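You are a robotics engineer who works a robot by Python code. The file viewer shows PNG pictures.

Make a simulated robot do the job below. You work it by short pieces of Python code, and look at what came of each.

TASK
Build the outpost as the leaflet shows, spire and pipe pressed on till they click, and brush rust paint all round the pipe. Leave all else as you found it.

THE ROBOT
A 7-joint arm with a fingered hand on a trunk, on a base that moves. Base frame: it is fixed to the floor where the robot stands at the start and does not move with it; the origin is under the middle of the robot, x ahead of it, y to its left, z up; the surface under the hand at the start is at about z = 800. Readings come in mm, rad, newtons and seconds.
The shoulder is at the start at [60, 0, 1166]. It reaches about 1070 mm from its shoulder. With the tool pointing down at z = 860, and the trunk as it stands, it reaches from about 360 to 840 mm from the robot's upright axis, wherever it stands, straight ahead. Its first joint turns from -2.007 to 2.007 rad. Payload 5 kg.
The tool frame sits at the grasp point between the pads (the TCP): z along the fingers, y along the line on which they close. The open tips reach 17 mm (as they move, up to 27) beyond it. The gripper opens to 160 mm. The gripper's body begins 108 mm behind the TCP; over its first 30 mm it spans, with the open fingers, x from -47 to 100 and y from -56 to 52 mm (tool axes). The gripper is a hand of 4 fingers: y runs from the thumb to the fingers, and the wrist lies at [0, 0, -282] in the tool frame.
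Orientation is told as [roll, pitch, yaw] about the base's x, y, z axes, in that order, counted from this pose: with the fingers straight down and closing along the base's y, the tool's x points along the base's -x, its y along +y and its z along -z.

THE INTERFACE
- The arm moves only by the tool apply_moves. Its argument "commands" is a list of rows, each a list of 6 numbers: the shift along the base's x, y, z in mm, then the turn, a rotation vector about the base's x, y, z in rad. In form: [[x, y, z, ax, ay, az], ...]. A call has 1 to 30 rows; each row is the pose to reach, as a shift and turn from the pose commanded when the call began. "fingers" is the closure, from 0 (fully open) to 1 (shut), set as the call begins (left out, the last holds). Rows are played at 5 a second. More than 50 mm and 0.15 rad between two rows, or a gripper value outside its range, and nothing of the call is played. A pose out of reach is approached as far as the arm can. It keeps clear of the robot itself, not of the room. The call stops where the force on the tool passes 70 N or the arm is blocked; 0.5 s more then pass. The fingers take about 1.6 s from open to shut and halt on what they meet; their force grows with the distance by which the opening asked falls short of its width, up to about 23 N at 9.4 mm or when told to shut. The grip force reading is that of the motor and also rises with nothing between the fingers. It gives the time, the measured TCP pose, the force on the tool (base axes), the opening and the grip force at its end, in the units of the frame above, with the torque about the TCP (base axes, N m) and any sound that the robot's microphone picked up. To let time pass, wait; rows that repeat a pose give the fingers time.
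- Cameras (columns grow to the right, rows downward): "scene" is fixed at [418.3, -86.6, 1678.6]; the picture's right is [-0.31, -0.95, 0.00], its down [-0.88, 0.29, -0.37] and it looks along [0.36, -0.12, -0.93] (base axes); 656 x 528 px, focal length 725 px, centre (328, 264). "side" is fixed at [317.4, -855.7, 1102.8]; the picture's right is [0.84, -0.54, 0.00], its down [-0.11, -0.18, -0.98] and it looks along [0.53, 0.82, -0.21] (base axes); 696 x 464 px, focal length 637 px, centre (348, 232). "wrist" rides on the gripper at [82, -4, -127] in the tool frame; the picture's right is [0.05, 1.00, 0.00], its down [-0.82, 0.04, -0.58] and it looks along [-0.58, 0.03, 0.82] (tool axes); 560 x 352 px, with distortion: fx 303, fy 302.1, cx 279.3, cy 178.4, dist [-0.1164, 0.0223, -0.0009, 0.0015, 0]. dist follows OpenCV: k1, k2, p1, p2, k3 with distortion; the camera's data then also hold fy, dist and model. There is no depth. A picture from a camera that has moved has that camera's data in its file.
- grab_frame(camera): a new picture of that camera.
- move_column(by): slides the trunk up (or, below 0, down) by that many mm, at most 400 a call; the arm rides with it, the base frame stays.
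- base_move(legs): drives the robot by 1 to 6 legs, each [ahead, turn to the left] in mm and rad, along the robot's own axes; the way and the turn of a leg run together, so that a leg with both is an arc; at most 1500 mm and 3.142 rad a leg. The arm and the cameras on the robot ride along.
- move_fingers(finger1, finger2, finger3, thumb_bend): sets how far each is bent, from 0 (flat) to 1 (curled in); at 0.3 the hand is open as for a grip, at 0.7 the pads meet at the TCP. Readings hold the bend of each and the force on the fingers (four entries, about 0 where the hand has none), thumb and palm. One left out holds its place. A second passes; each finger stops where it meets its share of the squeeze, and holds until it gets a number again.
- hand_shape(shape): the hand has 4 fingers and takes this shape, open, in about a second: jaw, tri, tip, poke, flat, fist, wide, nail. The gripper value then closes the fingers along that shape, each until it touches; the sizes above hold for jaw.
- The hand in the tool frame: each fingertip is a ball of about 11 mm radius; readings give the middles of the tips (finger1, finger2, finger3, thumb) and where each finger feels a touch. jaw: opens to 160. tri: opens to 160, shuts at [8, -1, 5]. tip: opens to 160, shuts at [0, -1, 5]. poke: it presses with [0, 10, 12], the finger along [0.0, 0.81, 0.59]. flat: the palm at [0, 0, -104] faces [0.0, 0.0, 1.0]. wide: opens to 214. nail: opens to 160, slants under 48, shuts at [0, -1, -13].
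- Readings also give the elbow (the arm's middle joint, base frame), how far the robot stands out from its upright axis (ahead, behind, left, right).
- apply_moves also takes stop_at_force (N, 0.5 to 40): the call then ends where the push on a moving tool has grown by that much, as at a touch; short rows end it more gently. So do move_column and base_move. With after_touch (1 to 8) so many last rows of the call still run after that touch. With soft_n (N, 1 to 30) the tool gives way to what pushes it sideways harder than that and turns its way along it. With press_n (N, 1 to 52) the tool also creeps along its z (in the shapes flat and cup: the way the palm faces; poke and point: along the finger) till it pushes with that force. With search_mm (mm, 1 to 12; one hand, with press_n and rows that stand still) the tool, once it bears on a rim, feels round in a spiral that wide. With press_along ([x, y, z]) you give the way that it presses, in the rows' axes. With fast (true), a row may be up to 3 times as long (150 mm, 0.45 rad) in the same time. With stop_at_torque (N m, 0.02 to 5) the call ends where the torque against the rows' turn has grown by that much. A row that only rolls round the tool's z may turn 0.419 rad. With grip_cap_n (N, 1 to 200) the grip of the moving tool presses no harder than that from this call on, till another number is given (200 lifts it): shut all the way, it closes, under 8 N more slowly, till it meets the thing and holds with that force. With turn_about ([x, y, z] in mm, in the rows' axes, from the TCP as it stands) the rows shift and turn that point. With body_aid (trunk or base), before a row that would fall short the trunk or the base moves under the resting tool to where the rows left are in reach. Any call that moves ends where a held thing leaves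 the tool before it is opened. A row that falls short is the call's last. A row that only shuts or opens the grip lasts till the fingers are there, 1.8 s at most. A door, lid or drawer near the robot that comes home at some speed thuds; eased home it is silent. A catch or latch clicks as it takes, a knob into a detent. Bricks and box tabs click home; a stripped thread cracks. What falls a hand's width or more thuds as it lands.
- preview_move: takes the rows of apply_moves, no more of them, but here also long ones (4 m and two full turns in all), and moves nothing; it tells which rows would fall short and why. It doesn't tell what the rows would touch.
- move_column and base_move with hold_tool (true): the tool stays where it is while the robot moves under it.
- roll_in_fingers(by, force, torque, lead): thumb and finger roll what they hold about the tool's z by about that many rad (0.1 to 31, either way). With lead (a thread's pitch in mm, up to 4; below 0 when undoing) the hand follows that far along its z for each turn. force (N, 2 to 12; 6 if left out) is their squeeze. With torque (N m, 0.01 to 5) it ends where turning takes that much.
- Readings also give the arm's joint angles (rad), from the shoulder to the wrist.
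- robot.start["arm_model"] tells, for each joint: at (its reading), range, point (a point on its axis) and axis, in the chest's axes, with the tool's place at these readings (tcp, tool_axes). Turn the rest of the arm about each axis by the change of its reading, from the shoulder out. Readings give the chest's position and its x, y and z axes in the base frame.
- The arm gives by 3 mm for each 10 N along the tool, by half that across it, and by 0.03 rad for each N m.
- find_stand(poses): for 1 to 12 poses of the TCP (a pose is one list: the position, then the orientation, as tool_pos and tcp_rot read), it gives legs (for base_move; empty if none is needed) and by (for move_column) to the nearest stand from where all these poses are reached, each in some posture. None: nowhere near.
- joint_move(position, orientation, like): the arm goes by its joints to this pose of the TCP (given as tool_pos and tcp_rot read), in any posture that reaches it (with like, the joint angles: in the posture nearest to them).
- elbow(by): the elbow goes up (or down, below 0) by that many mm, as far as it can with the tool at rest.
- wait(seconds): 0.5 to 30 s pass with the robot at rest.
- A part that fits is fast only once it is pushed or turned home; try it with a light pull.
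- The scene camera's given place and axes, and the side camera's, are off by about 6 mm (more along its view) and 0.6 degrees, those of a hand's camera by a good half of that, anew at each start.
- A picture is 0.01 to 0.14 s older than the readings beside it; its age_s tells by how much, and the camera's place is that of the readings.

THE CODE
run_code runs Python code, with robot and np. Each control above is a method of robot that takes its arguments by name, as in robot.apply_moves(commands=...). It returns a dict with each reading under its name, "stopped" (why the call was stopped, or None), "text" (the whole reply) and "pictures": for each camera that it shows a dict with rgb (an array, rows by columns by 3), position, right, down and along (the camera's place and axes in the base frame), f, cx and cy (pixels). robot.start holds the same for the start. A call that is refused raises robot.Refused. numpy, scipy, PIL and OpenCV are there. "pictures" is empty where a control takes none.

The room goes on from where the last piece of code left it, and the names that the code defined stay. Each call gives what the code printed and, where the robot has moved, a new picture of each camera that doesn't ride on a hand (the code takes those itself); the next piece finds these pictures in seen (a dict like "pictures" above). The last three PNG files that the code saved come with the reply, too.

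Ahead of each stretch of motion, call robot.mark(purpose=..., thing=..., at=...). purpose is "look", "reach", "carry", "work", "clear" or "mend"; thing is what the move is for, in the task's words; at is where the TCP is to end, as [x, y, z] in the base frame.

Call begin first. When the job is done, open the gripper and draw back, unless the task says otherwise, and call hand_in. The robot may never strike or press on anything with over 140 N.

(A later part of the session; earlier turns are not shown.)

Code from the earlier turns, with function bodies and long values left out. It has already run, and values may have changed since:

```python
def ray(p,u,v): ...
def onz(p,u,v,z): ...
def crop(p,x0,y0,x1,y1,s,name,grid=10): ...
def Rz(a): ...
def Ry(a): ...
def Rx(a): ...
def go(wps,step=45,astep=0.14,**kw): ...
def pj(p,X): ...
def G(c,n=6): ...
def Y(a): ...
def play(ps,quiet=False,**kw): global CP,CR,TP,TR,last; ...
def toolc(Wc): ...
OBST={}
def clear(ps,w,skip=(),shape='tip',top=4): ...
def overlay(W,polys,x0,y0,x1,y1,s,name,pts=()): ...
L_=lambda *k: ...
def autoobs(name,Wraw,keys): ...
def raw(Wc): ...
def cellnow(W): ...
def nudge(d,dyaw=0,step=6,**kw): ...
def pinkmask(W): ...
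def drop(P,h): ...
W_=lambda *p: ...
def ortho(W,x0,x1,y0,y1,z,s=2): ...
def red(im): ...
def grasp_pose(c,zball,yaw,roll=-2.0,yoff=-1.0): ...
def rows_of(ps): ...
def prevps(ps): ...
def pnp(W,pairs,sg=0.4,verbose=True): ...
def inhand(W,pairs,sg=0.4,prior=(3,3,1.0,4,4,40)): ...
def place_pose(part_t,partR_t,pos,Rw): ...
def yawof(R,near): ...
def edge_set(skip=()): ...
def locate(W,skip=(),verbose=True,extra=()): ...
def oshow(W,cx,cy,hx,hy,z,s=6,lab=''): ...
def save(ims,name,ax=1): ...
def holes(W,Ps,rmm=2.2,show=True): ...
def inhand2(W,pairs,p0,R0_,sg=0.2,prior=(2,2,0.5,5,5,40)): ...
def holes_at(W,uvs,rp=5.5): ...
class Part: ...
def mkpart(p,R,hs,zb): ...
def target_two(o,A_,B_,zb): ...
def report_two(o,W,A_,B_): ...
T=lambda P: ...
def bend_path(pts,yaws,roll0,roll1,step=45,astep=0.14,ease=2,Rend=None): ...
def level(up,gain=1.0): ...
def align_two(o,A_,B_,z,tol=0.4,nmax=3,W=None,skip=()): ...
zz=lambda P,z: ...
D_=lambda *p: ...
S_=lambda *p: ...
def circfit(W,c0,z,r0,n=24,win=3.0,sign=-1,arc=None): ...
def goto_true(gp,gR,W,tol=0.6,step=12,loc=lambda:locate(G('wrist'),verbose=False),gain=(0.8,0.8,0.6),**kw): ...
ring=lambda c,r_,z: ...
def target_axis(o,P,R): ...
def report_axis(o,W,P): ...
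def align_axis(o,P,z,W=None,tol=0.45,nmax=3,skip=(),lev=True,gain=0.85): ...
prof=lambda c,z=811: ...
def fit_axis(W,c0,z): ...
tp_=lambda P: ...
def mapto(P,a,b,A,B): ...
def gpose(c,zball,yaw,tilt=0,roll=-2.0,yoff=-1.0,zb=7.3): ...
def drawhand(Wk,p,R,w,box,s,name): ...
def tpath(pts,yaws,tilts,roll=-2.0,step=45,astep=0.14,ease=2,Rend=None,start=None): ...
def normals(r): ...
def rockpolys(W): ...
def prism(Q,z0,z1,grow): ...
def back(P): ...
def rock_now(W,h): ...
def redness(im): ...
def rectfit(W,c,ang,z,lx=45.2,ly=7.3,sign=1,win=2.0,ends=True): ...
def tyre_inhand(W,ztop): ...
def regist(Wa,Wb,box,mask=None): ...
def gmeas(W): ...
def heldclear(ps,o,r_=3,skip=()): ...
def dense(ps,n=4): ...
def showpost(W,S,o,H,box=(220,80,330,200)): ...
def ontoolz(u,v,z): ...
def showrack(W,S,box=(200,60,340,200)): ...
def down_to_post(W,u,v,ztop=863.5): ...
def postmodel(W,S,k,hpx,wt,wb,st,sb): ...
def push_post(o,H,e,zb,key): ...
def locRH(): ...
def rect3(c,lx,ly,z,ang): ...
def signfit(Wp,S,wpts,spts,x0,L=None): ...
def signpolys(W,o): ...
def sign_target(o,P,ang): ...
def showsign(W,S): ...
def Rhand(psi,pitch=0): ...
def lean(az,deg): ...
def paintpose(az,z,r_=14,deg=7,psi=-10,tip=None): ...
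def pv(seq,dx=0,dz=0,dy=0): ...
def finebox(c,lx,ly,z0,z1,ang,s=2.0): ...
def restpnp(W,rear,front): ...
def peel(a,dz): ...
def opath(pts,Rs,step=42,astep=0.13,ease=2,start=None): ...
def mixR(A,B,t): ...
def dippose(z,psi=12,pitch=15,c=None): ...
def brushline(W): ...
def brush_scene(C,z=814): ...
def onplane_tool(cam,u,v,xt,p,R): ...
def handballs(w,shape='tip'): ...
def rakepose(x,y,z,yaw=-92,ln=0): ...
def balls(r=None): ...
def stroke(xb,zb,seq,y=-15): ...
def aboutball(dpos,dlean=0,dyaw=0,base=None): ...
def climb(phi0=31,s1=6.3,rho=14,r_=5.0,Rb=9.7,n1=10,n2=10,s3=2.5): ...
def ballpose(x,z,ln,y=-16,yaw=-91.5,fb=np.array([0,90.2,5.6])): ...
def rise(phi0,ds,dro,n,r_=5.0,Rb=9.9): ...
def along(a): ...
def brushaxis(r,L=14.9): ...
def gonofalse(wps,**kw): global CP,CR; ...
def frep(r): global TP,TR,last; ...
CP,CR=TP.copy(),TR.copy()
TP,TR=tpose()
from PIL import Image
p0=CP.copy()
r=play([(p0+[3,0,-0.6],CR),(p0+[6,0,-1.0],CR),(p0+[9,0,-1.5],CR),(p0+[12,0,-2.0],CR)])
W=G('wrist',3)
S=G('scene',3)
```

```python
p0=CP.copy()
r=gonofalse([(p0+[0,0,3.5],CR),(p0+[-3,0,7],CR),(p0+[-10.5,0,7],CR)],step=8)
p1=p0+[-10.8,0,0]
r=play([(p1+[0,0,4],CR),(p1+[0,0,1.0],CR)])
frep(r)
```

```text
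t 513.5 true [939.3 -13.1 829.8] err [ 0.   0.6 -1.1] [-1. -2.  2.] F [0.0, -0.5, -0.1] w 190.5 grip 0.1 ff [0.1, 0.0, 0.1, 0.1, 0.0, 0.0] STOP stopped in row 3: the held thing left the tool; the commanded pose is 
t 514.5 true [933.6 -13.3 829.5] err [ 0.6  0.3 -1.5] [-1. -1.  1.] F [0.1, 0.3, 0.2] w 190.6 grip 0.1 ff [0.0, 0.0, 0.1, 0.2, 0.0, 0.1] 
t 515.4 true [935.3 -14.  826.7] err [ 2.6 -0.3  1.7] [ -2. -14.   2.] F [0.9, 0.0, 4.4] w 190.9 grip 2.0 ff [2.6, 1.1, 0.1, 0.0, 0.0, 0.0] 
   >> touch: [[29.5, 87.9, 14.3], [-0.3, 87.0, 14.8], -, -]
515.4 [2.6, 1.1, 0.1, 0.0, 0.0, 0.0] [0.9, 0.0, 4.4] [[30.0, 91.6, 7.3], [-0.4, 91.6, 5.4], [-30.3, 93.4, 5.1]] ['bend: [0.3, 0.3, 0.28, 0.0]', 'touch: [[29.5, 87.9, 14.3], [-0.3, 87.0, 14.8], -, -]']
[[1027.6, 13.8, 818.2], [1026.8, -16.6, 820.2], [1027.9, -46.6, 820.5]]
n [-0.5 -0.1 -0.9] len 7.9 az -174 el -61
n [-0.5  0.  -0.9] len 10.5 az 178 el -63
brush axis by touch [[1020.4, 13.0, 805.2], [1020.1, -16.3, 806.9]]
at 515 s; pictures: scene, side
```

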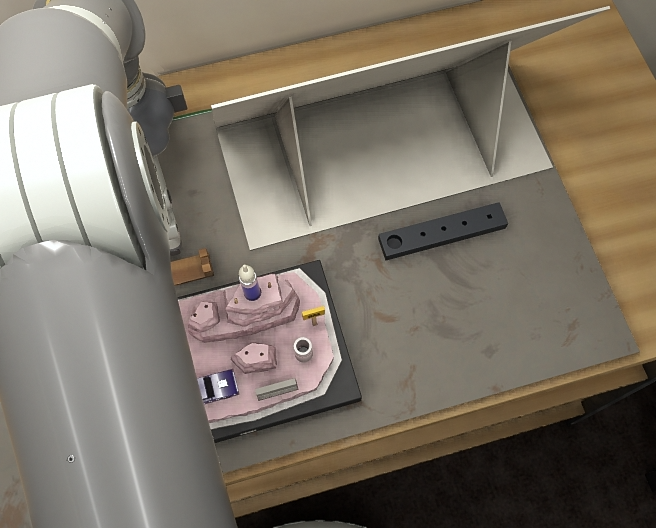

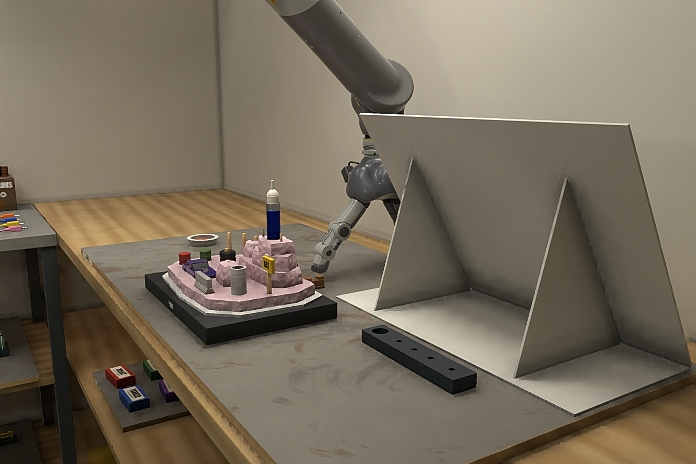

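```python
p0=CP.copy()
r=play([(p0+[-4,0,1.2],CR),(p0+[-5.5,0,1.2],CR)])
frep(r)
```

```text
t 516.3 true [928.9 -13.9 827.1] err [ 1.7 -0.3  0.9] [ -4. -12.   1.] F [2.1, -1.3, 2.3] w 191.2 grip 1.2 ff [0.6, 0.2, 2.2, 0.0, 0.1, 0.1] 
   >> touch: [[30.0, 86.8, 12.1], -, [-29.9, 87.5, 14.2], -]
516.3 [0.6, 0.2, 2.2, 0.0, 0.1, 0.1] [2.1, -1.3, 2.3] [[30.1, 91.5, 5.1], [0.0, 93.4, 5.9], [-29.5, 91.6, 5.0]] ['bend: [0.3, 0.28, 0.29, 0.0]', 'touch: [[30.0, 86.8, 12.1], -, [-29.9, 87.5, 14.2], -]']
[[1021.0, 13.8, 820.6], [1022.1, -16.3, 819.8], [1019.6, -45.8, 820.9]]
n [-0.6 -0.  -0.8] len 8.4 az -180 el -55
n [-0.4 -0.  -0.9] len 10.1 az -176 el -65
brush axis by touch [[1012.5, 13.8, 808.3], [1013.3, -46.3, 807.4]]
at 516 s; pictures: scene, side
```

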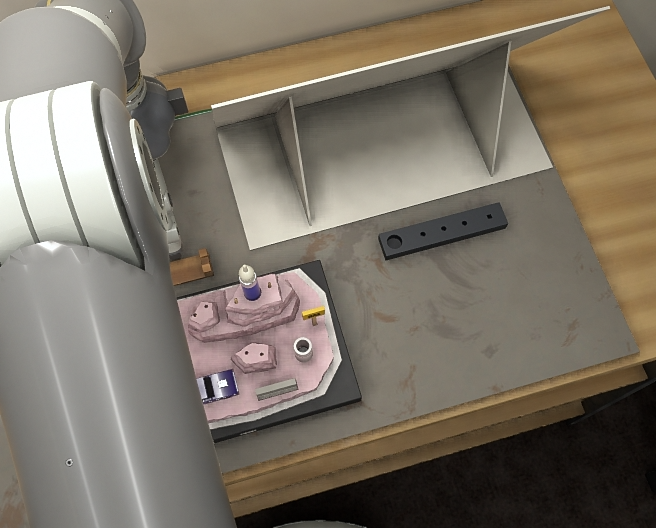

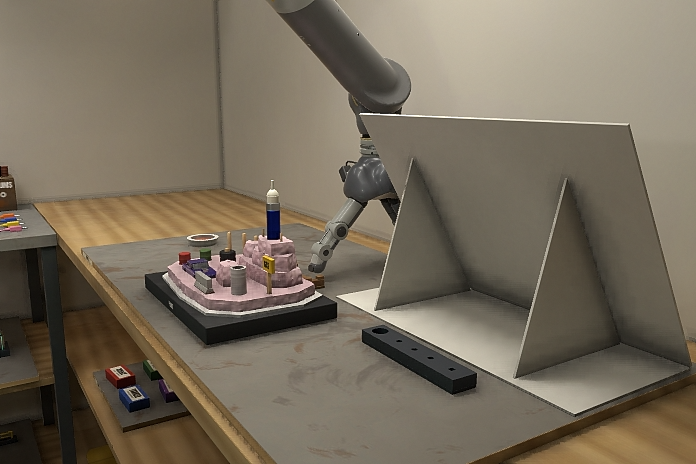

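```python
p0=CP.copy()
r=play([(p0+[3,0,-1.0],CR),(p0+[7,0,-1.8],CR),(p0+[12,0,-2.2],CR),(p0+[19,0,-0.5],CR),(p0+[25,0,4],CR)])
frep(r)
W=G('wrist',3);S=G('scene',3);print(brush_scene(S,805))
Image.fromarray(W['rgb'].astype('u1')).resize((1120,704),Image.LANCZOS).save('w.png')
```

```text
t 518.1 true [949.  -12.  826.7] err [ 0.5  1.6 -0.7] [-1. -1.  2.] F [0.0, -0.1, -0.6] w 191.2 grip 0.0 ff [0.1, 0.0, 0.0, 0.0, 0.0, 0.0] STOP stopped in row 5: the held thing left the tool; the commanded pose is 
518.1 [0.1, 0.0, 0.0, 0.0, 0.0, 0.0] [0.0, -0.1, -0.6] [[30.1, 91.4, 6.8], [-0.2, 91.2, 5.5], [-29.7, 90.7, 6.6]] ['bend: [0.3, 0.3, 0.3, 0.0]']
[[1040.9, 15.9, 817.6], [1040.0, -14.4, 818.9], [1038.8, -43.8, 817.9]]
brush axis by touch []
(array([1025.7,  -42.6]), array([1023.4, -106.9]), 88.0)
at 518 s; pictures: scene, side, w.png
```

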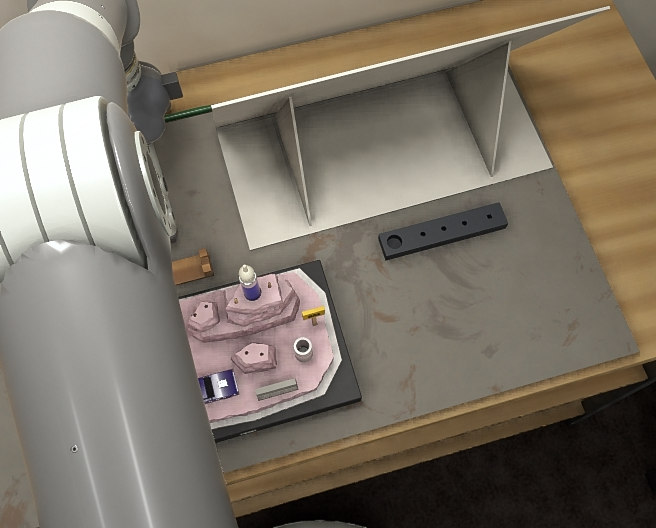

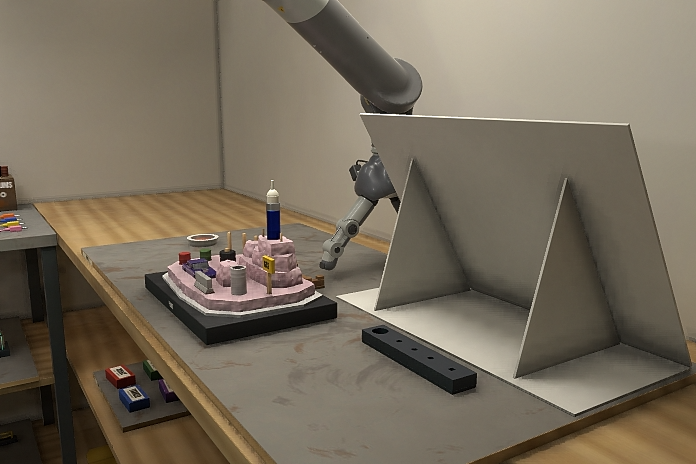

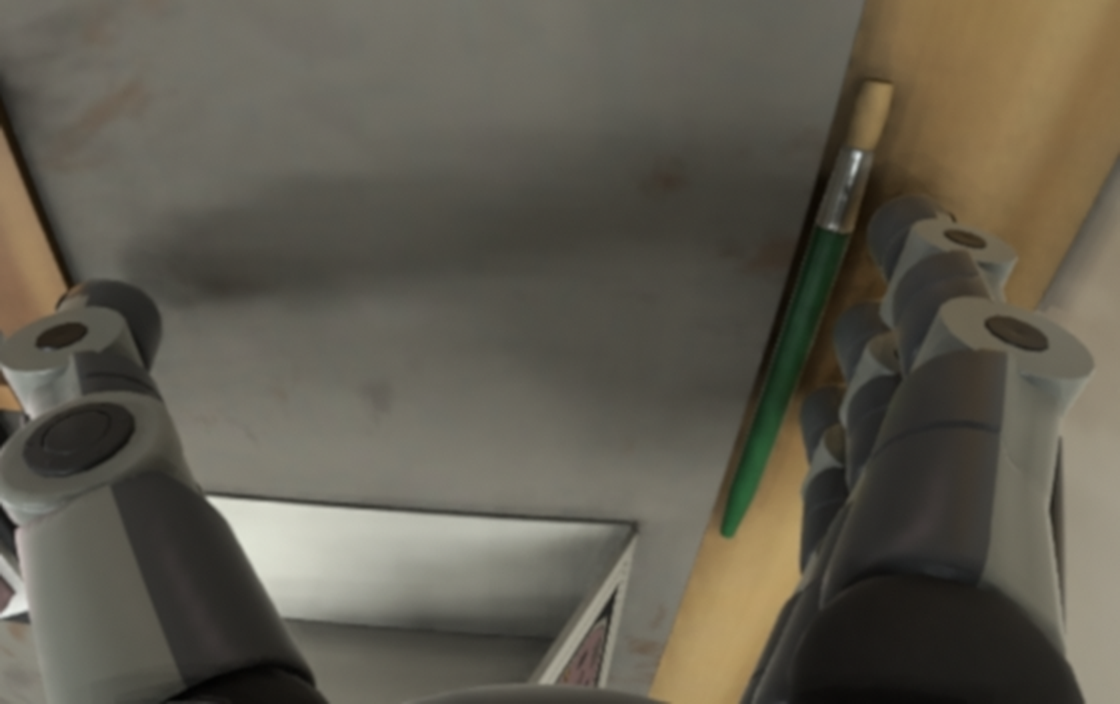

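```python
print(onz(W,439/1.0-0.25,40,805),onz(W,364,268,805),onz(W,417,115,805))
print(onz(W,425,40,812),onz(W,352,268,812))
crop(W,330,20,480,290,4,'w.png')
print(CP,TP)
```

```text
[1027.1   49.7  805. ] [1024.1 -119.8  805. ] [1027.    10.5  805. ]
[1017.3   50.2  812. ] [1011.7 -111.2  812. ]
[948.5 -13.6 827.4] [949.  -12.  826.7]
at 518 s; pictures: w.png
```

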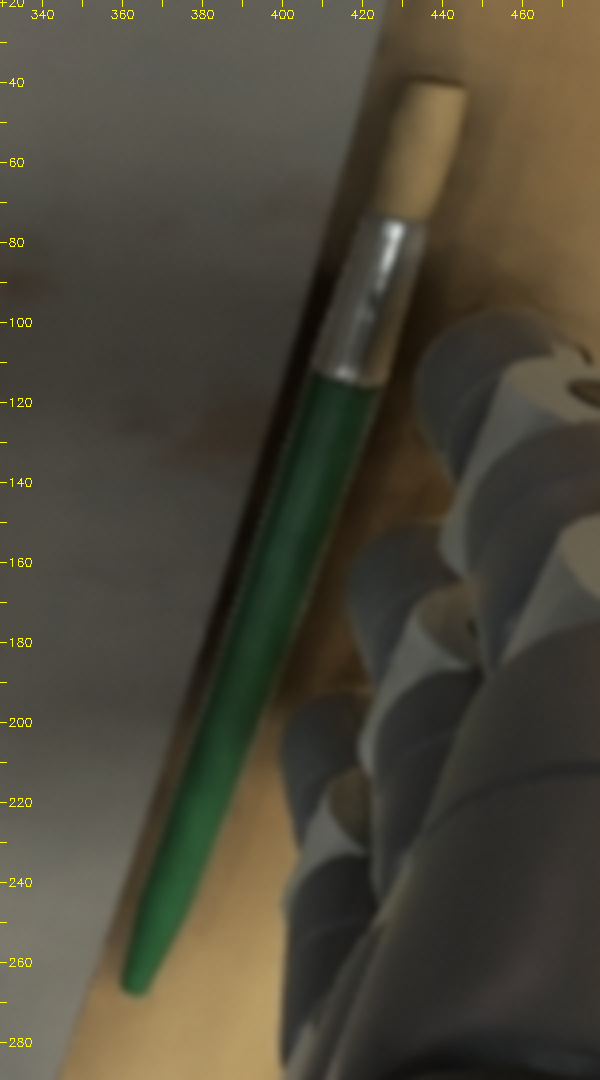

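```python
y0=CP[1]
seq=[(949,832),(943,835),(934,835),(929,833),(928.5,830),(932,827),(936,825.6),(941,824.9),(947,824.4),(952,824.2),(958,826),(964,832)]
r=play([(np.array([x,y0,z],float),CR) for x,z in seq])
frep(r)
W=G('wrist',3);S=G('scene',3);print(brush_scene(S,805))
Image.fromarray(W['rgb'].astype('u1')).resize((1120,704),Image.LANCZOS).save('w.png')
```

```text
t 521.0 true [965.9 -12.2 832.7] err [1.9 1.4 0.7] [-1. -3.  2.] F [0.0, 0.2, -0.3] w 191.1 grip 0.1 ff [0.0, 0.0, 0.0, 0.0, 0.0, 0.1] 
521.0 [0.0, 0.0, 0.0, 0.0, 0.0, 0.1] [0.0, 0.2, -0.3] [[30.1, 91.4, 6.8], [-0.2, 91.2, 5.5], [-29.6, 91.1, 6.4]] ['bend: [0.3, 0.29, 0.3, 0.0]']
[[1057.8, 15.6, 823.7], [1056.9, -14.7, 825.0], [1056.1, -44.1, 824.2]]
brush axis by touch []
(array([1035. ,  -38.8]), array([1033.1, -118.2]), 88.6)
at 521 s; pictures: scene, side, w.png
```

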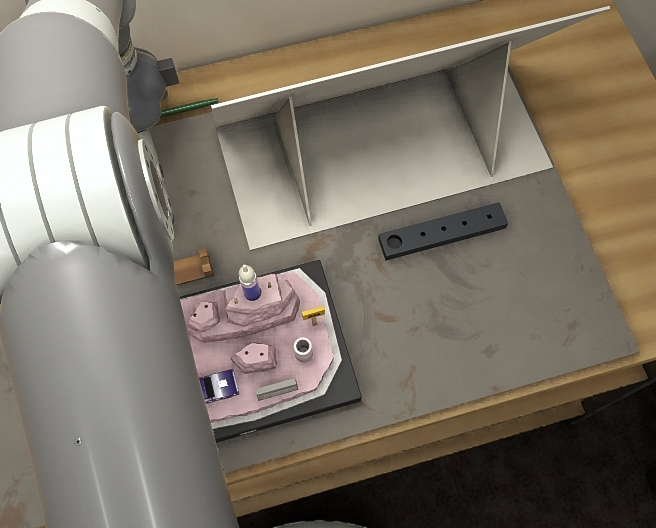

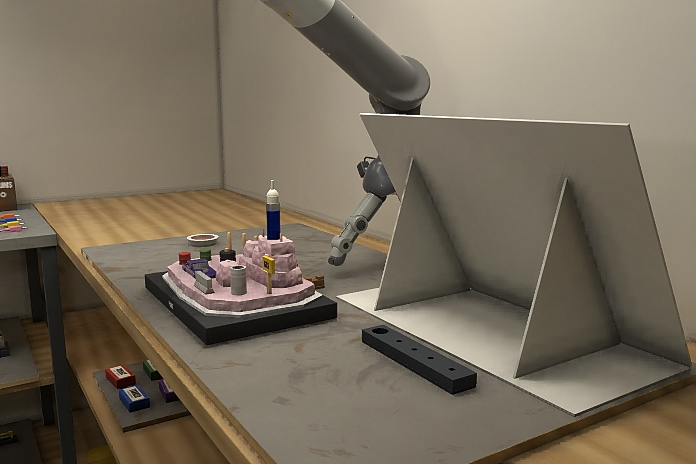

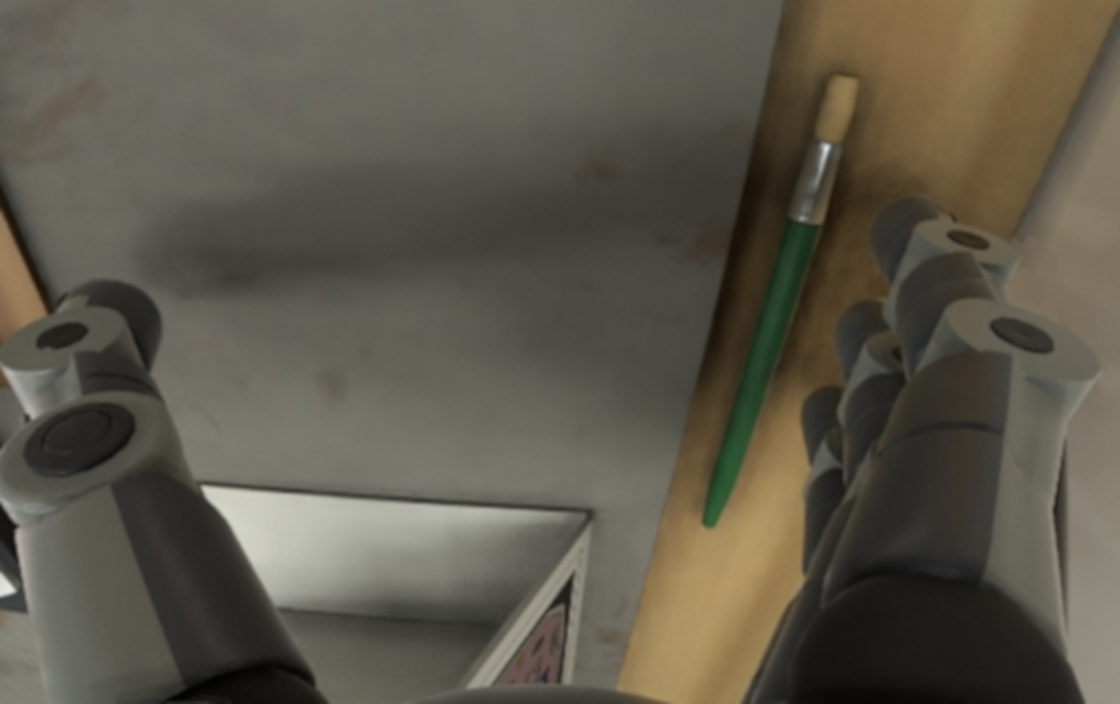

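```python
bt=onz(W,422,38,805.3);bb=onz(W,354.5,263,805.3);print(bt,bb,np.linalg.norm(bt-bb),np.degrees(np.arctan2(*(bt-bb)[[1,0]])))
crop(W,330,20,480,290,4,'w.png')
def endpose(c,dirdeg,tilt,F=np.array([0,93,4.6]),T=np.array([0,-98,1.])):
    d=F-T;roll=np.degrees(np.arctan2(d[2],d[1]))
    R=Rz(dirdeg-90)@Ry(-tilt)@Y(0)@Rx(-roll)
    return np.array(c,float)-R@((F+T)/2),R
for tilt in (2,4,6,8):
    p,R=endpose([1035.7,-35,811.5],88.8,tilt)
    print(tilt,p.round(1),(p+R@[0,93,4.6]).round(1),(p+R@[0,-98,1]).round(1),(p+R@[30,122,-12]).round(1),(p+R@[0,0,-282]).round(1),pv([(p+[0,0,40],R),(p,R)]))
print(OBST.keys())
```

```text
[1038.1   48.7  805.3] [1034.5 -121.4  805.3] 170.13006914136034 88.78828417531234
2 [1035.7  -32.6  814.3] [1037.7   60.5  811.5] [1033.7 -130.5  811.5] [1007.7   89.8  827.6] [1025.7  -37.7 1096.1] every row is in reach
4 [1035.6  -32.5  814.3] [1037.7   60.5  811.5] [1033.7 -130.5  811.5] [1007.2   89.8  826.5] [1015.8  -37.5 1095.6] every row is in reach
6 [1035.5  -32.5  814.3] [1037.7   60.5  811.5] [1033.7 -130.5  811.5] [1006.7   89.8  825.4] [1005.9  -37.2 1094.7] every row is in reach
8 [1035.4  -32.5  814.3] [1037.7   60.5  811.5] [1033.7 -130.5  811.5] [1006.2   89.8  824.3] [ 996.   -37.  1093.5] every row is in reach
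dict_keys(['stand', 'skL', 'skR', 'peg', 'foam', 'rockL', 'rockS', 'dish', 'rack', 'cell', 'car', 'slab1', 'slab2', 'rest', 'slab3', 'tower', 'pipe', 'barrier', 'red', 'green', 'p1', 'p2', 'p3', 'sign', 'board', 'foamrear'])
at 521 s; pictures: scene, side, w.png
```

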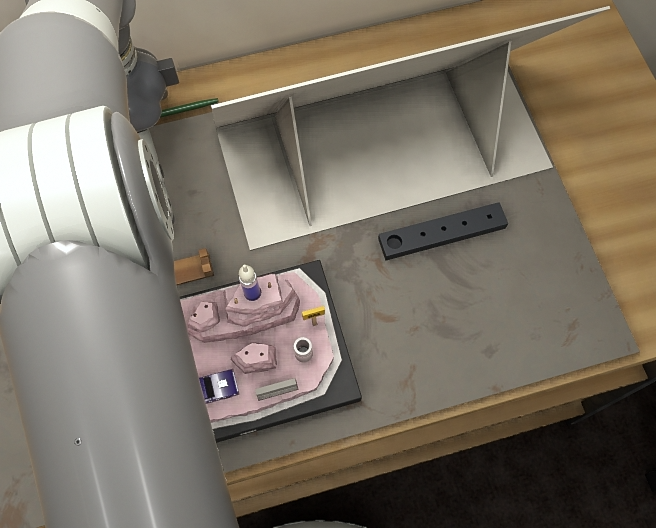

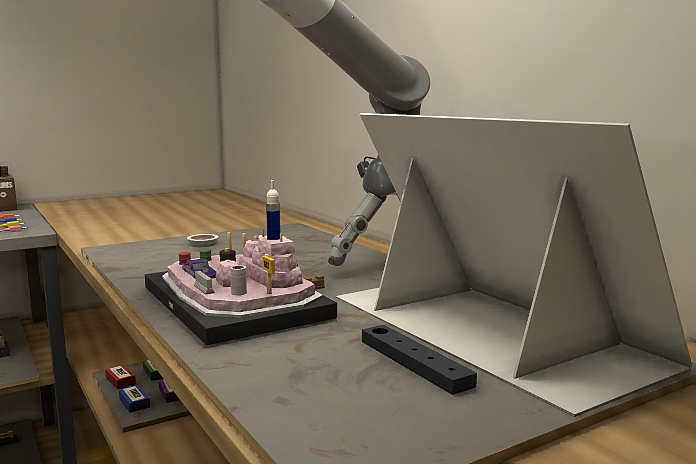

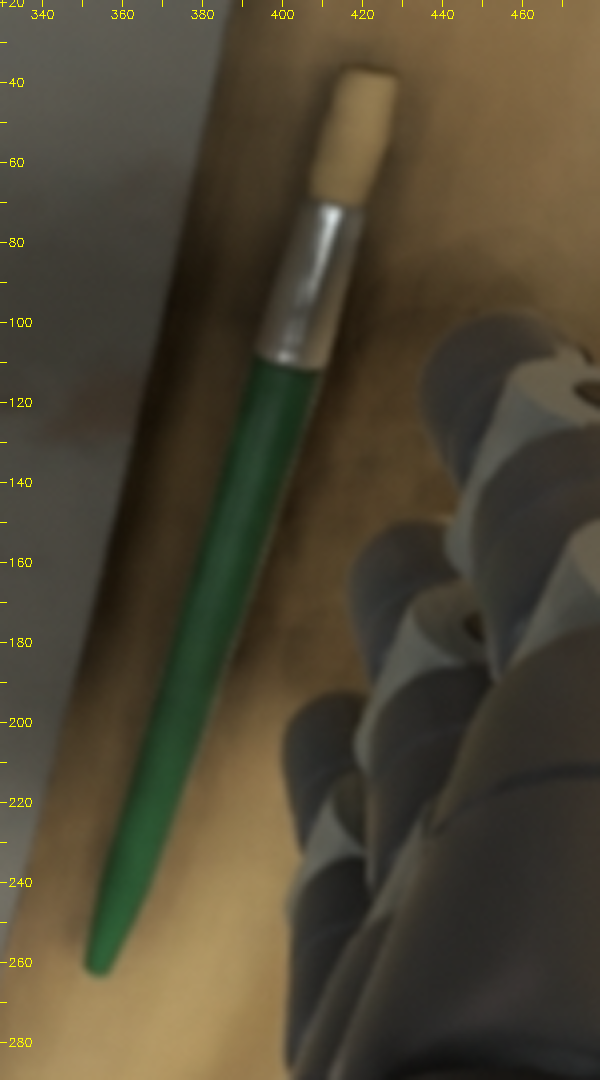

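```python
S=G('scene',4);D=G('side',3)
def hit(C,u,v,ty):
    o,d=ray(C,u,v);o=(o-TP)@TR;d=d@TR;return (o+d*(ty-o[1])/d[1]).round(0)
a=crop(S,90,0,230,150,7,'a.png')
for uv in [(173,58),(178,70),(178,82),(165,60)]:
    print(uv,[hit(S,*uv,ty) for ty in(-15,0,15)])
pts=[TP+TR@np.array(p) for p in [(-50,15,-108),(-50,-15,-108),(-50,-15,-140),(-50,15,-140),(-50,15,-167),(-50,-15,-167),(-74,0,-140),(0,0,-282)]]
overlay(S,[],90,0,230,150,7,'a.png',pts)
print(pj(S,pts))
crop(D,300,40,460,280,4,'b.png')
```

```text
(173, 58) [array([ -68.,  -15., -178.]), array([ -68.,    0., -161.]), array([ -67.,   15., -143.])]
(178, 70) [array([ -70.,  -15., -157.]), array([ -69.,    0., -139.]), array([ -68.,   15., -121.])]
(178, 82) [array([ -65.,  -15., -137.]), array([ -65.,    0., -118.]), array([ -64.,   15., -100.])]
(165, 60) [array([ -59.,  -15., -178.]), array([ -58.,    0., -161.]), array([ -57.,   15., -143.])]
[[165.4  80.4]
 [170.2 100.3]
 [164.4  83.6]
 [159.4  63.2]
 [154.   47.8]
 [159.   68.5]
 [182.2  68.5]
 [ 78.5  -7.4]]
at 521 s; pictures: a.png, b.png
```

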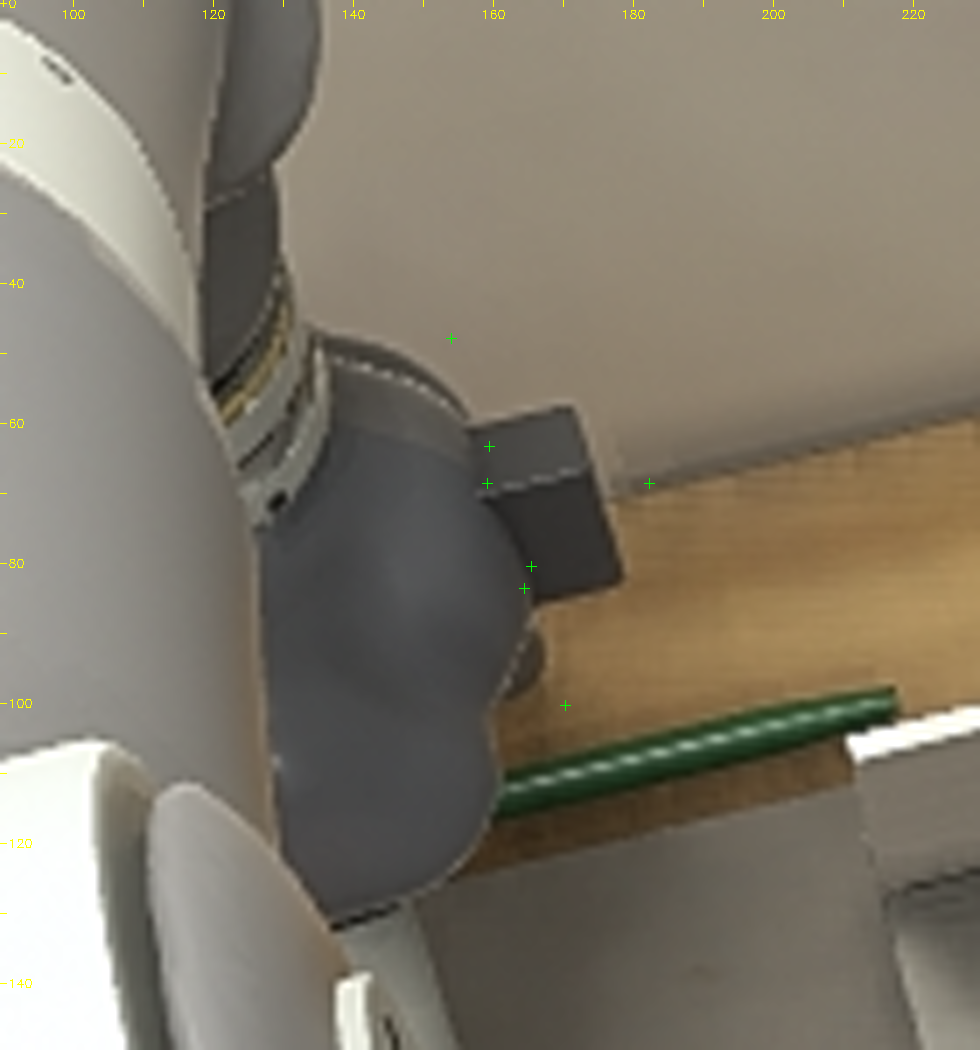

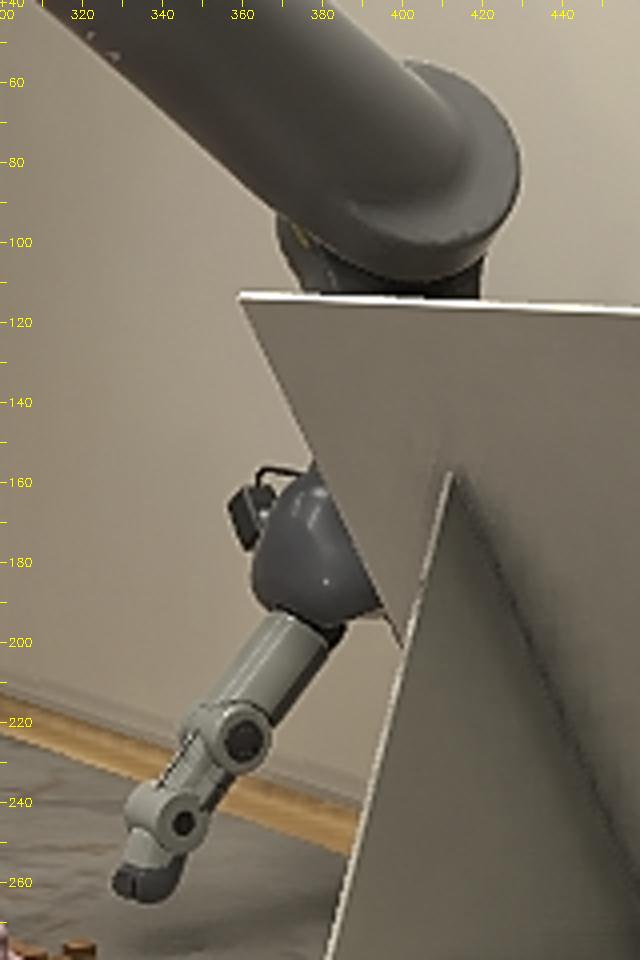

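```python
cB=(bt+bb)/2;cB[2]=811.5
pE,RE=endpose(cB,88.8,5.5);print(pE)
def RY(yaw,t): return Ry(-t)@Y(yaw)
pts=[(962,4,850),(975,28,858),(998,32,858),(1022,14,856),(1033,-14,850),pE+[0,0,28]]
Rs=[RY(-86,0),RY(-68,2),RY(-42,4),RY(-16,5.5),RY(-4,5.5),RE]
ps=opath(pts,Rs,step=30,astep=0.12)
print(len(ps));clear(dense(ps) if False else ps,190,shape='rake',top=5);prevps(ps)
C_,R_=handballs(190,'rake')
from scipy.spatial import cKDTree
kt=cKDTree(OBST['stand'])
for p,R in ps:
    P=p+C_@R.T;print(p.round(0),round(yawof(R,-45)),'stand',(kt.query(P)[0]-R_).min().round(1),'wall',(1097.6+0.02*P[:,1]-P[:,0]-R_).min().round(1))
```

```text
[1036.1  -33.9  814.3]
16
clearance [('stand', 6.7), ('wall', 7.5), ('rest', 39.8), ('board', 79.9), ('foam', 87.3)]
every row is in reach
[963.  -7. 839.] -90 stand 57.2 wall 31.8
[962.   5. 850.] -86 stand 69.4 wall 31.2
[965.  17. 855.] -79 stand 82.1 wall 26.5
[971.  25. 858.] -72 stand 91.9 wall 20.0
[977.  29. 858.] -66 stand 93.0 wall 15.1
[983.  30. 858.] -59 stand 83.0 wall 11.4
[988.  31. 858.] -52 stand 71.1 wall 8.8
[995.  32. 858.] -46 stand 57.7 wall 7.2
[1001.   32.  858.] -39 stand 42.6 wall 6.7
[1007.   29.  858.] -32 stand 25.8 wall 7.3
[1013.   24.  857.] -26 stand 10.4 wall 8.6
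[1019.   17.  856.] -19 stand 6.7 wall 10.9
[1025.    9.  855.] -12 stand 19.9 wall 13.3
[1031.   -8.  852.] -6 stand 36.5 wall 6.0
[1035.  -25.  846.] -2 stand 43.4 wall 1.8
[1036.  -34.  842.] -1 stand 44.0 wall 0.5
at 521 s; pictures: scene, side
```

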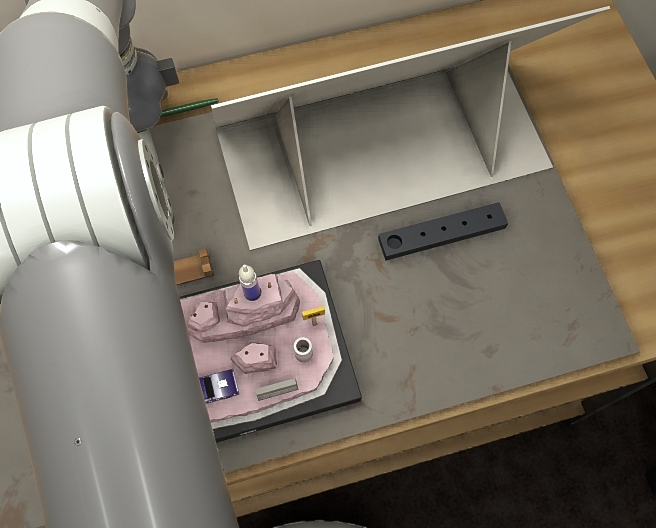

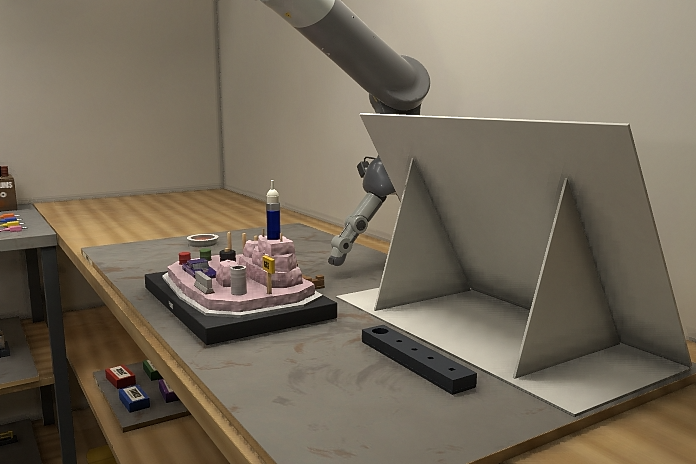

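```python
pts=[(960,8,850),(968,38,858),(990,52,858),(1015,40,857),(1029,6,853),pE+[-1,0,28]]
Rs=[RY(-86,0),RY(-68,2),RY(-42,4),RY(-17,5.5),RY(-5,6),RE]
ps=opath(pts,Rs,step=30,astep=0.12)
o=[]
for p,R in ps:
    P=p+C_@R.T;o.append(((kt.query(P)[0]-R_).min().round(0),(1097.6+0.02*P[:,1]-P[:,0]-R_).min().round(0)))
print(o)
if min(a for a,b in o)>18 and prevps(ps):
    robot.mark(purpose='mend',thing='brush',at=[float(v) for v in pE])
    r=play(ps)
    r=robot.move_fingers(finger1=0.0,finger2=0.21,finger3=0.0,thumb_bend=0.14);frep(r);print(r['fingertips'],balls())
    W=G('wrist',3)
    Image.fromarray(W['rgb'].astype('u1')).resize((1120,704),Image.LANCZOS).save('w.png')
```

```text
[(57.0, 33.0), (69.0, 33.0), (85.0, 30.0), (95.0, 26.0), (102.0, 23.0), (101.0, 20.0), (92.0, 18.0), (81.0, 16.0), (67.0, 15.0), (52.0, 15.0), (37.0, 16.0), (26.0, 17.0), (23.0, 19.0), (28.0, 14.0), (40.0, 7.0), (43.0, 3.0), (43.0, 2.0)]
every row is in reach
t 524.9 true [1036.3  -33.7  842. ] err [ 1.2  0.2 -0.4] [ 4. -1.  0.] F [-0.6, 0.2, -0.4] w 190.9 grip 0.0 ff [0.0, 0.0, 0.1, 0.0, 0.0, 0.0] 
526.2 [0.1, 0.1, 0.0, 0.1, 0.0, 0.1] [-1.0, 0.0, 0.9] [[29.2, 114.2, -5.8], [-0.5, 102.1, 0.9], [-30.2, 114.8, -6.1]] ['bend: [0.11, 0.21, 0.1, 0.18]']
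[[1010.5, 80.5, 848.7], [1040.5, 67.9, 844.6], [1069.6, 79.8, 854.8]]
brush axis by touch []
[[29.2, 114.2, -5.8], [-0.5, 102.1, 0.9], [-30.2, 114.8, -6.1], [0.7, -107.8, -4.1]] [[1010.5   80.5  848.7]
 [1040.5   67.9  844.6]
 [1069.6   79.8  854.8]
 [1034.8 -142.   844.9]]
at 526 s; pictures: scene, side, w.png
```

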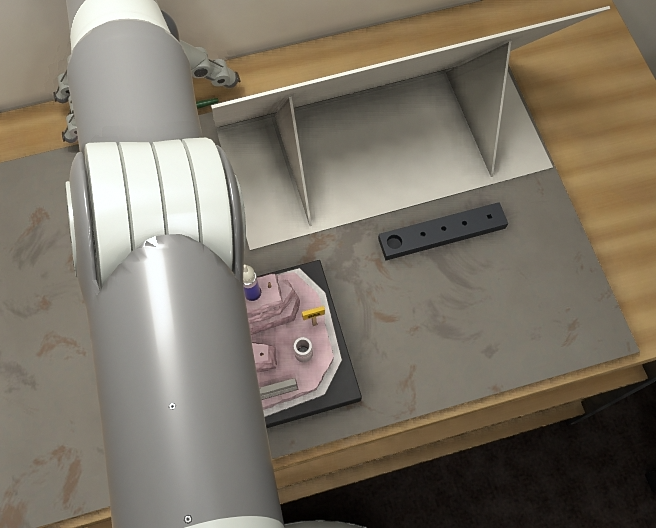

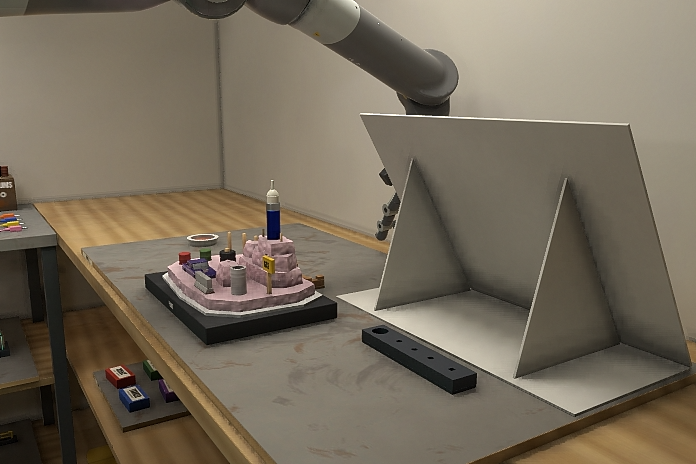

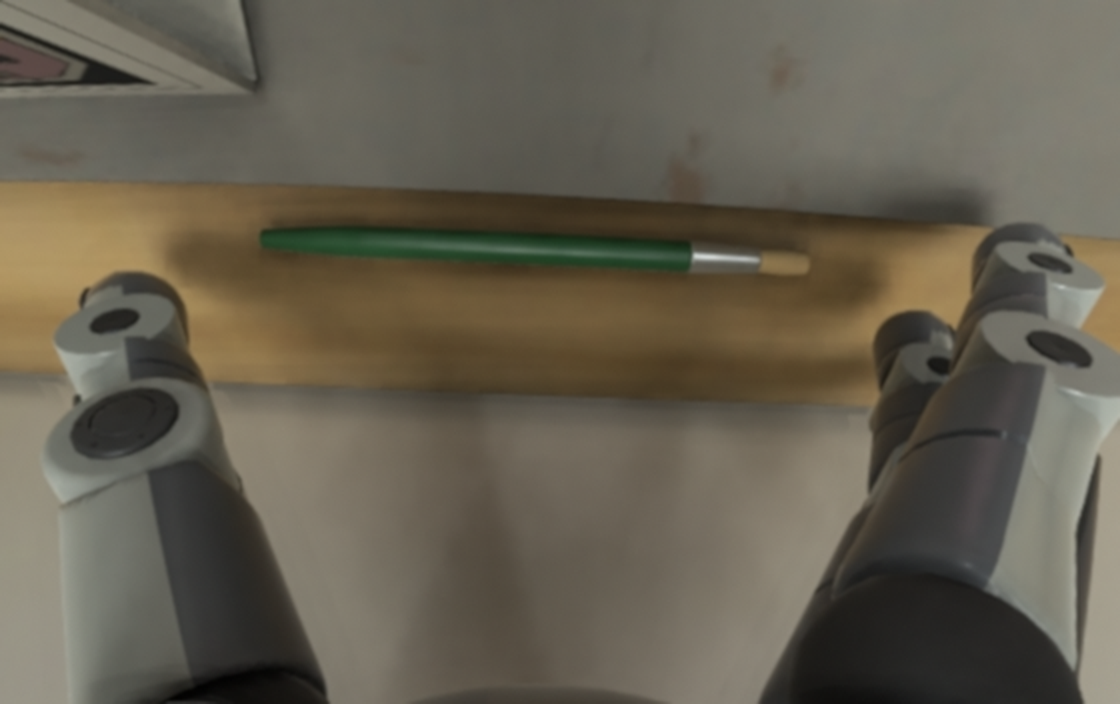

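```python
r=robot.grab_frame(camera='wrist');print(r['text'])
W=G('wrist',4)
a=crop(W,110,95,210,145,8,'a.png');b=crop(W,330,105,430,155,8,'b.png');save([a,b],'a.png',0)
```

```text
taken
at 526 s; pictures: b.png, a.png
```

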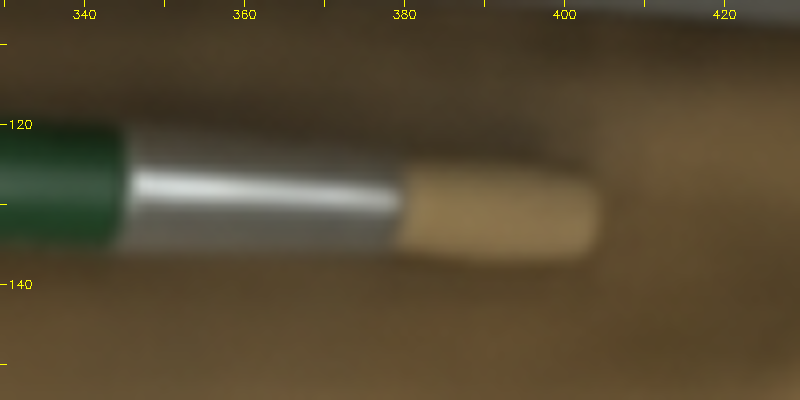

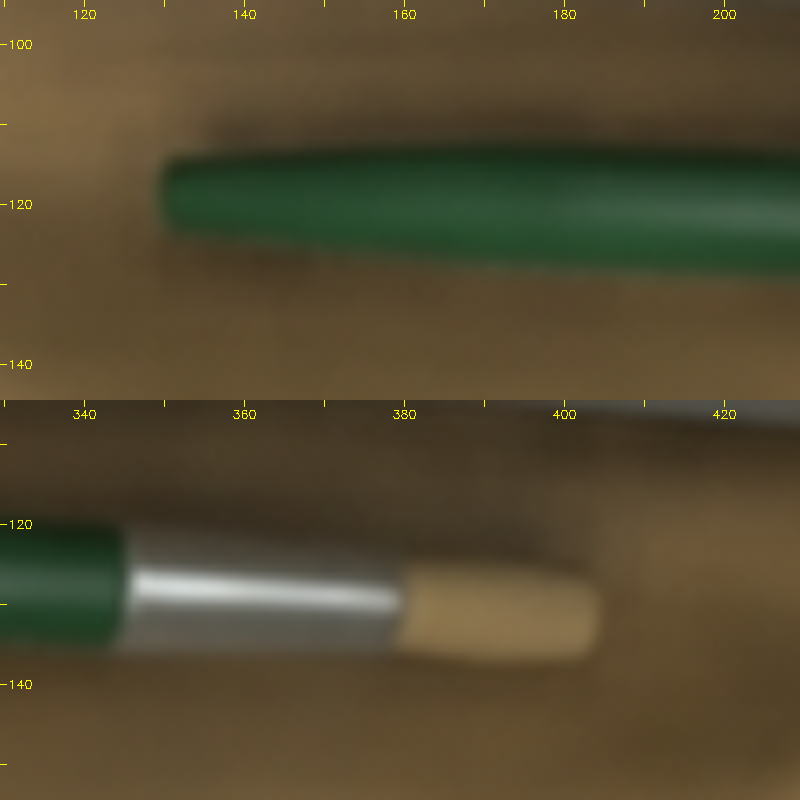

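```python
r=robot.wait(seconds=0.5);frep(r);print(r['fingertips'])
W=G('wrist',4)
bt2=onz(W,404,131.7,805.3);bb2=onz(W,129.8,118.6,805.3);print(bt2,bb2,np.linalg.norm(bt2-bb2),TP)
print(balls())
```

```text
526.7 [0.0, 0.0, 0.1, 0.1, 0.0, 0.1] [-0.1, -0.1, -0.2] [[30.6, 123.2, -13.4], [-0.5, 102.1, 0.9], [-30.1, 123.1, -14.3]] ['bend: [0.03, 0.21, 0.03, 0.12]']
[[1008.6, 89.3, 856.3], [1040.5, 67.8, 844.6], [1068.9, 87.9, 863.1]]
brush axis by touch []
[[30.6, 123.2, -13.4], [-0.5, 102.1, 0.9], [-30.1, 123.1, -14.3], [-0.2, -107.7, -5.3]]
[1038.9   49.9  805.3] [1034.2 -120.3  805.3] 170.242112692431 [1038.   -34.2  843.2]
[[1008.6   89.3  856.3]
 [1040.5   67.8  844.6]
 [1068.9   87.9  863.1]
 [1035.6 -142.   846.2]]
at 527 s; pictures: scene, side
```

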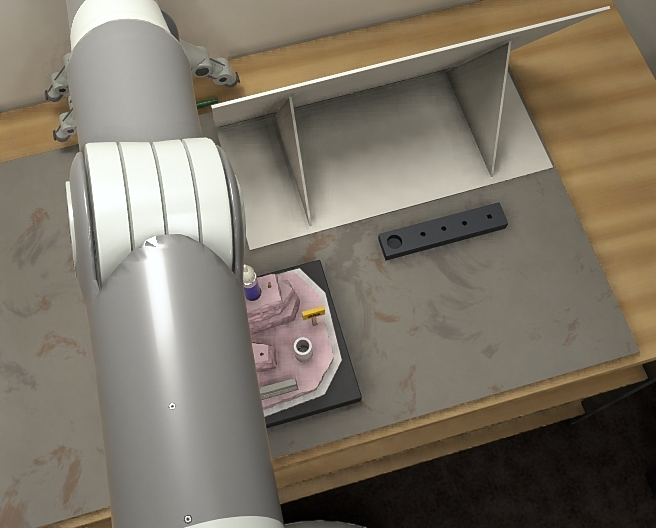

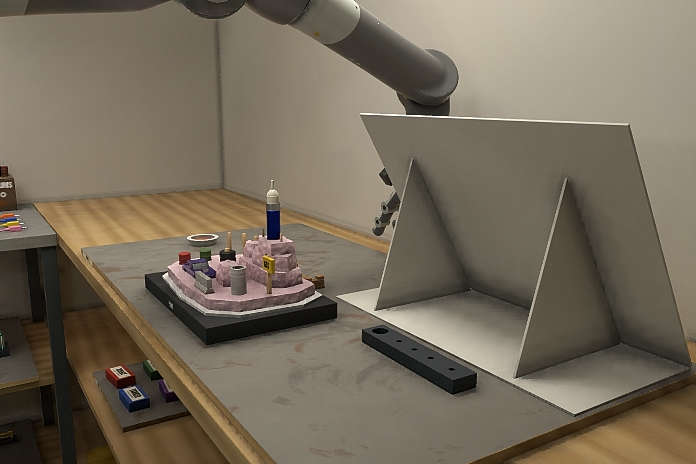

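```python
r=robot.move_fingers(finger2=0.25,thumb_bend=0.20);frep(r);print(r['fingertips'])
cB=(bt2+bb2)/2;cB[2]=811.5
pE,RE=endpose(cB,88.45,5.5);print(pE)
r=go([(pE+[-1.5,0,12],RE),(pE+[-1.5,0,4],RE)],step=9)
print(r['fingertips']);print(balls())
W=G('wrist',4)
Image.fromarray(W['rgb'].astype('u1')).resize((1120,704),Image.LANCZOS).save('w.png')
```

```text
528.0 [0.0, 0.0, 0.0, 0.2, 0.0, 0.0] [0.6, -0.4, -0.6] [[30.4, 125.9, -15.9], [-0.5, 97.0, 4.8], [-30.1, 129.3, -19.0]] ['bend: [0.0, 0.25, 0.0, 0.26]']
[[1008.6, 92.0, 858.8], [1040.8, 62.8, 840.6], [1068.5, 94.0, 867.9]]
brush axis by touch []
[[30.4, 125.9, -15.9], [-0.5, 97.0, 4.8], [-30.1, 129.3, -19.0], [-0.3, -104.0, -1.8]]
[1036.3  -32.7  814.3]
t 529.1 true [1038.5  -33.3  817. ] err [ 3.7 -0.5 -1.3] [ 3. -3.  7.] F [0.4, 0.5, 0.7] w 220.0 grip 0.1 ff [0.1, 0.1, 0.1, 0.0, 0.0, 0.0] 
[[29.8, 129.3, -19.0], [-0.5, 97.0, 4.8], [-30.1, 129.3, -19.0], [-0.3, -104.0, -1.8]]
[[1009.3   96.2  835.8]
 [1041.2   63.8  814.4]
 [1068.9   95.   841.7]
 [1036.7 -137.3  816.6]]
at 529 s; pictures: scene, side, w.png
```

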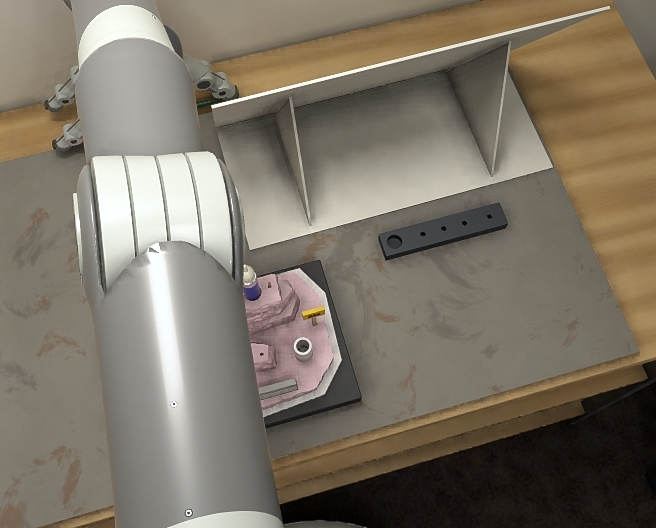

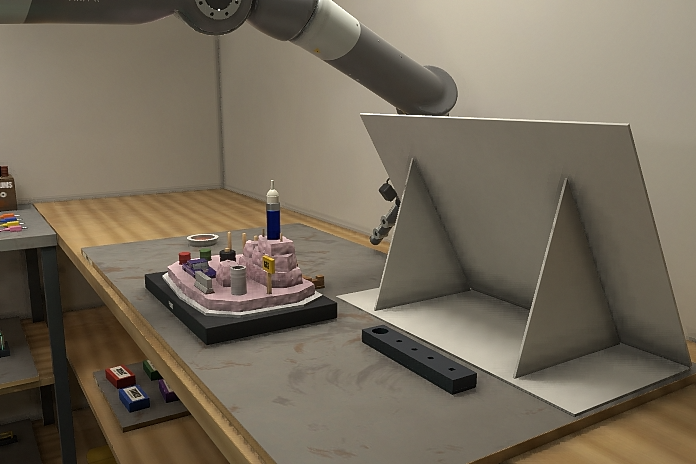

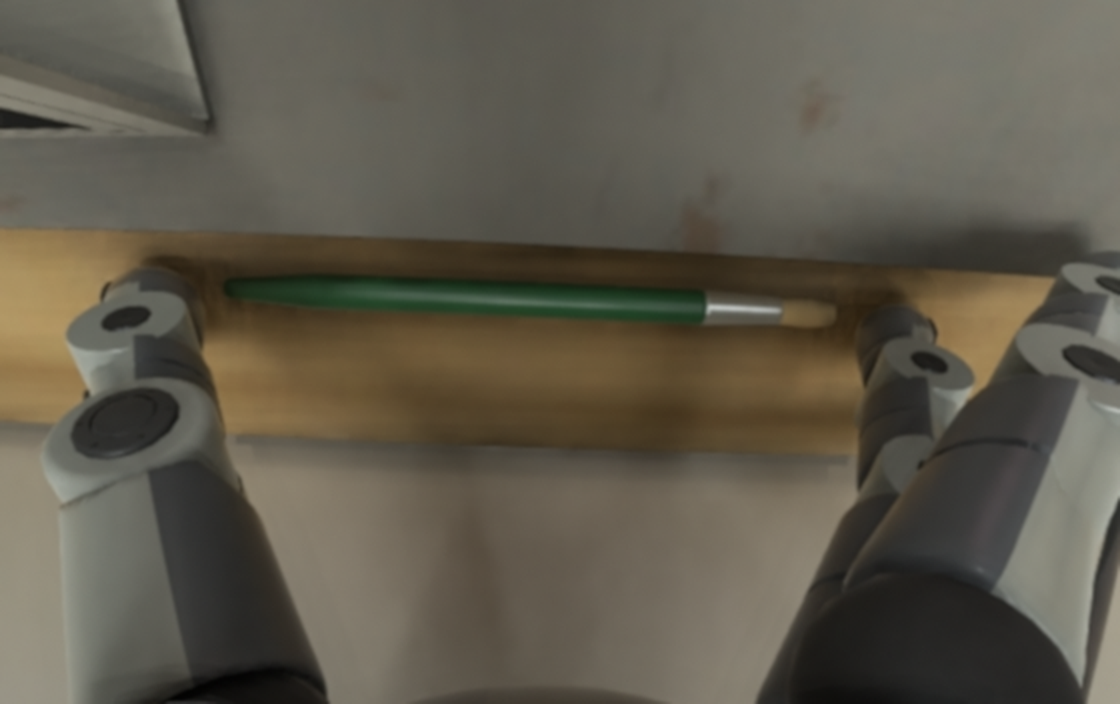

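```python
r=go([(CP+[-2.8,0.6,-1.8],CR)])
print(r['fingertips']);print(balls())
W=G('wrist',4)
a=crop(W,50,115,150,170,8,'a.png');b=crop(W,380,130,480,185,8,'b.png');save([a,b],'a.png',0)
```

```text
t 529.6 true [1034.3  -30.7  816. ] err [ 2.2  1.4 -0.6] [ 3. -2.  6.] F [-0.4, -0.1, -0.6] w 220.0 grip 0.1 ff [0.0, 0.1, 0.0, 0.0, 0.0, 0.1] 
[[29.8, 129.3, -19.0], [-0.5, 97.0, 4.8], [-30.1, 129.3, -19.0], [-0.3, -104.0, -1.8]]
[[1005.2   98.8  834.8]
 [1037.1   66.4  813.4]
 [1064.8   97.6  840.6]
 [1032.4 -134.7  815.5]]
at 530 s; pictures: scene, side, b.png, a.png
```

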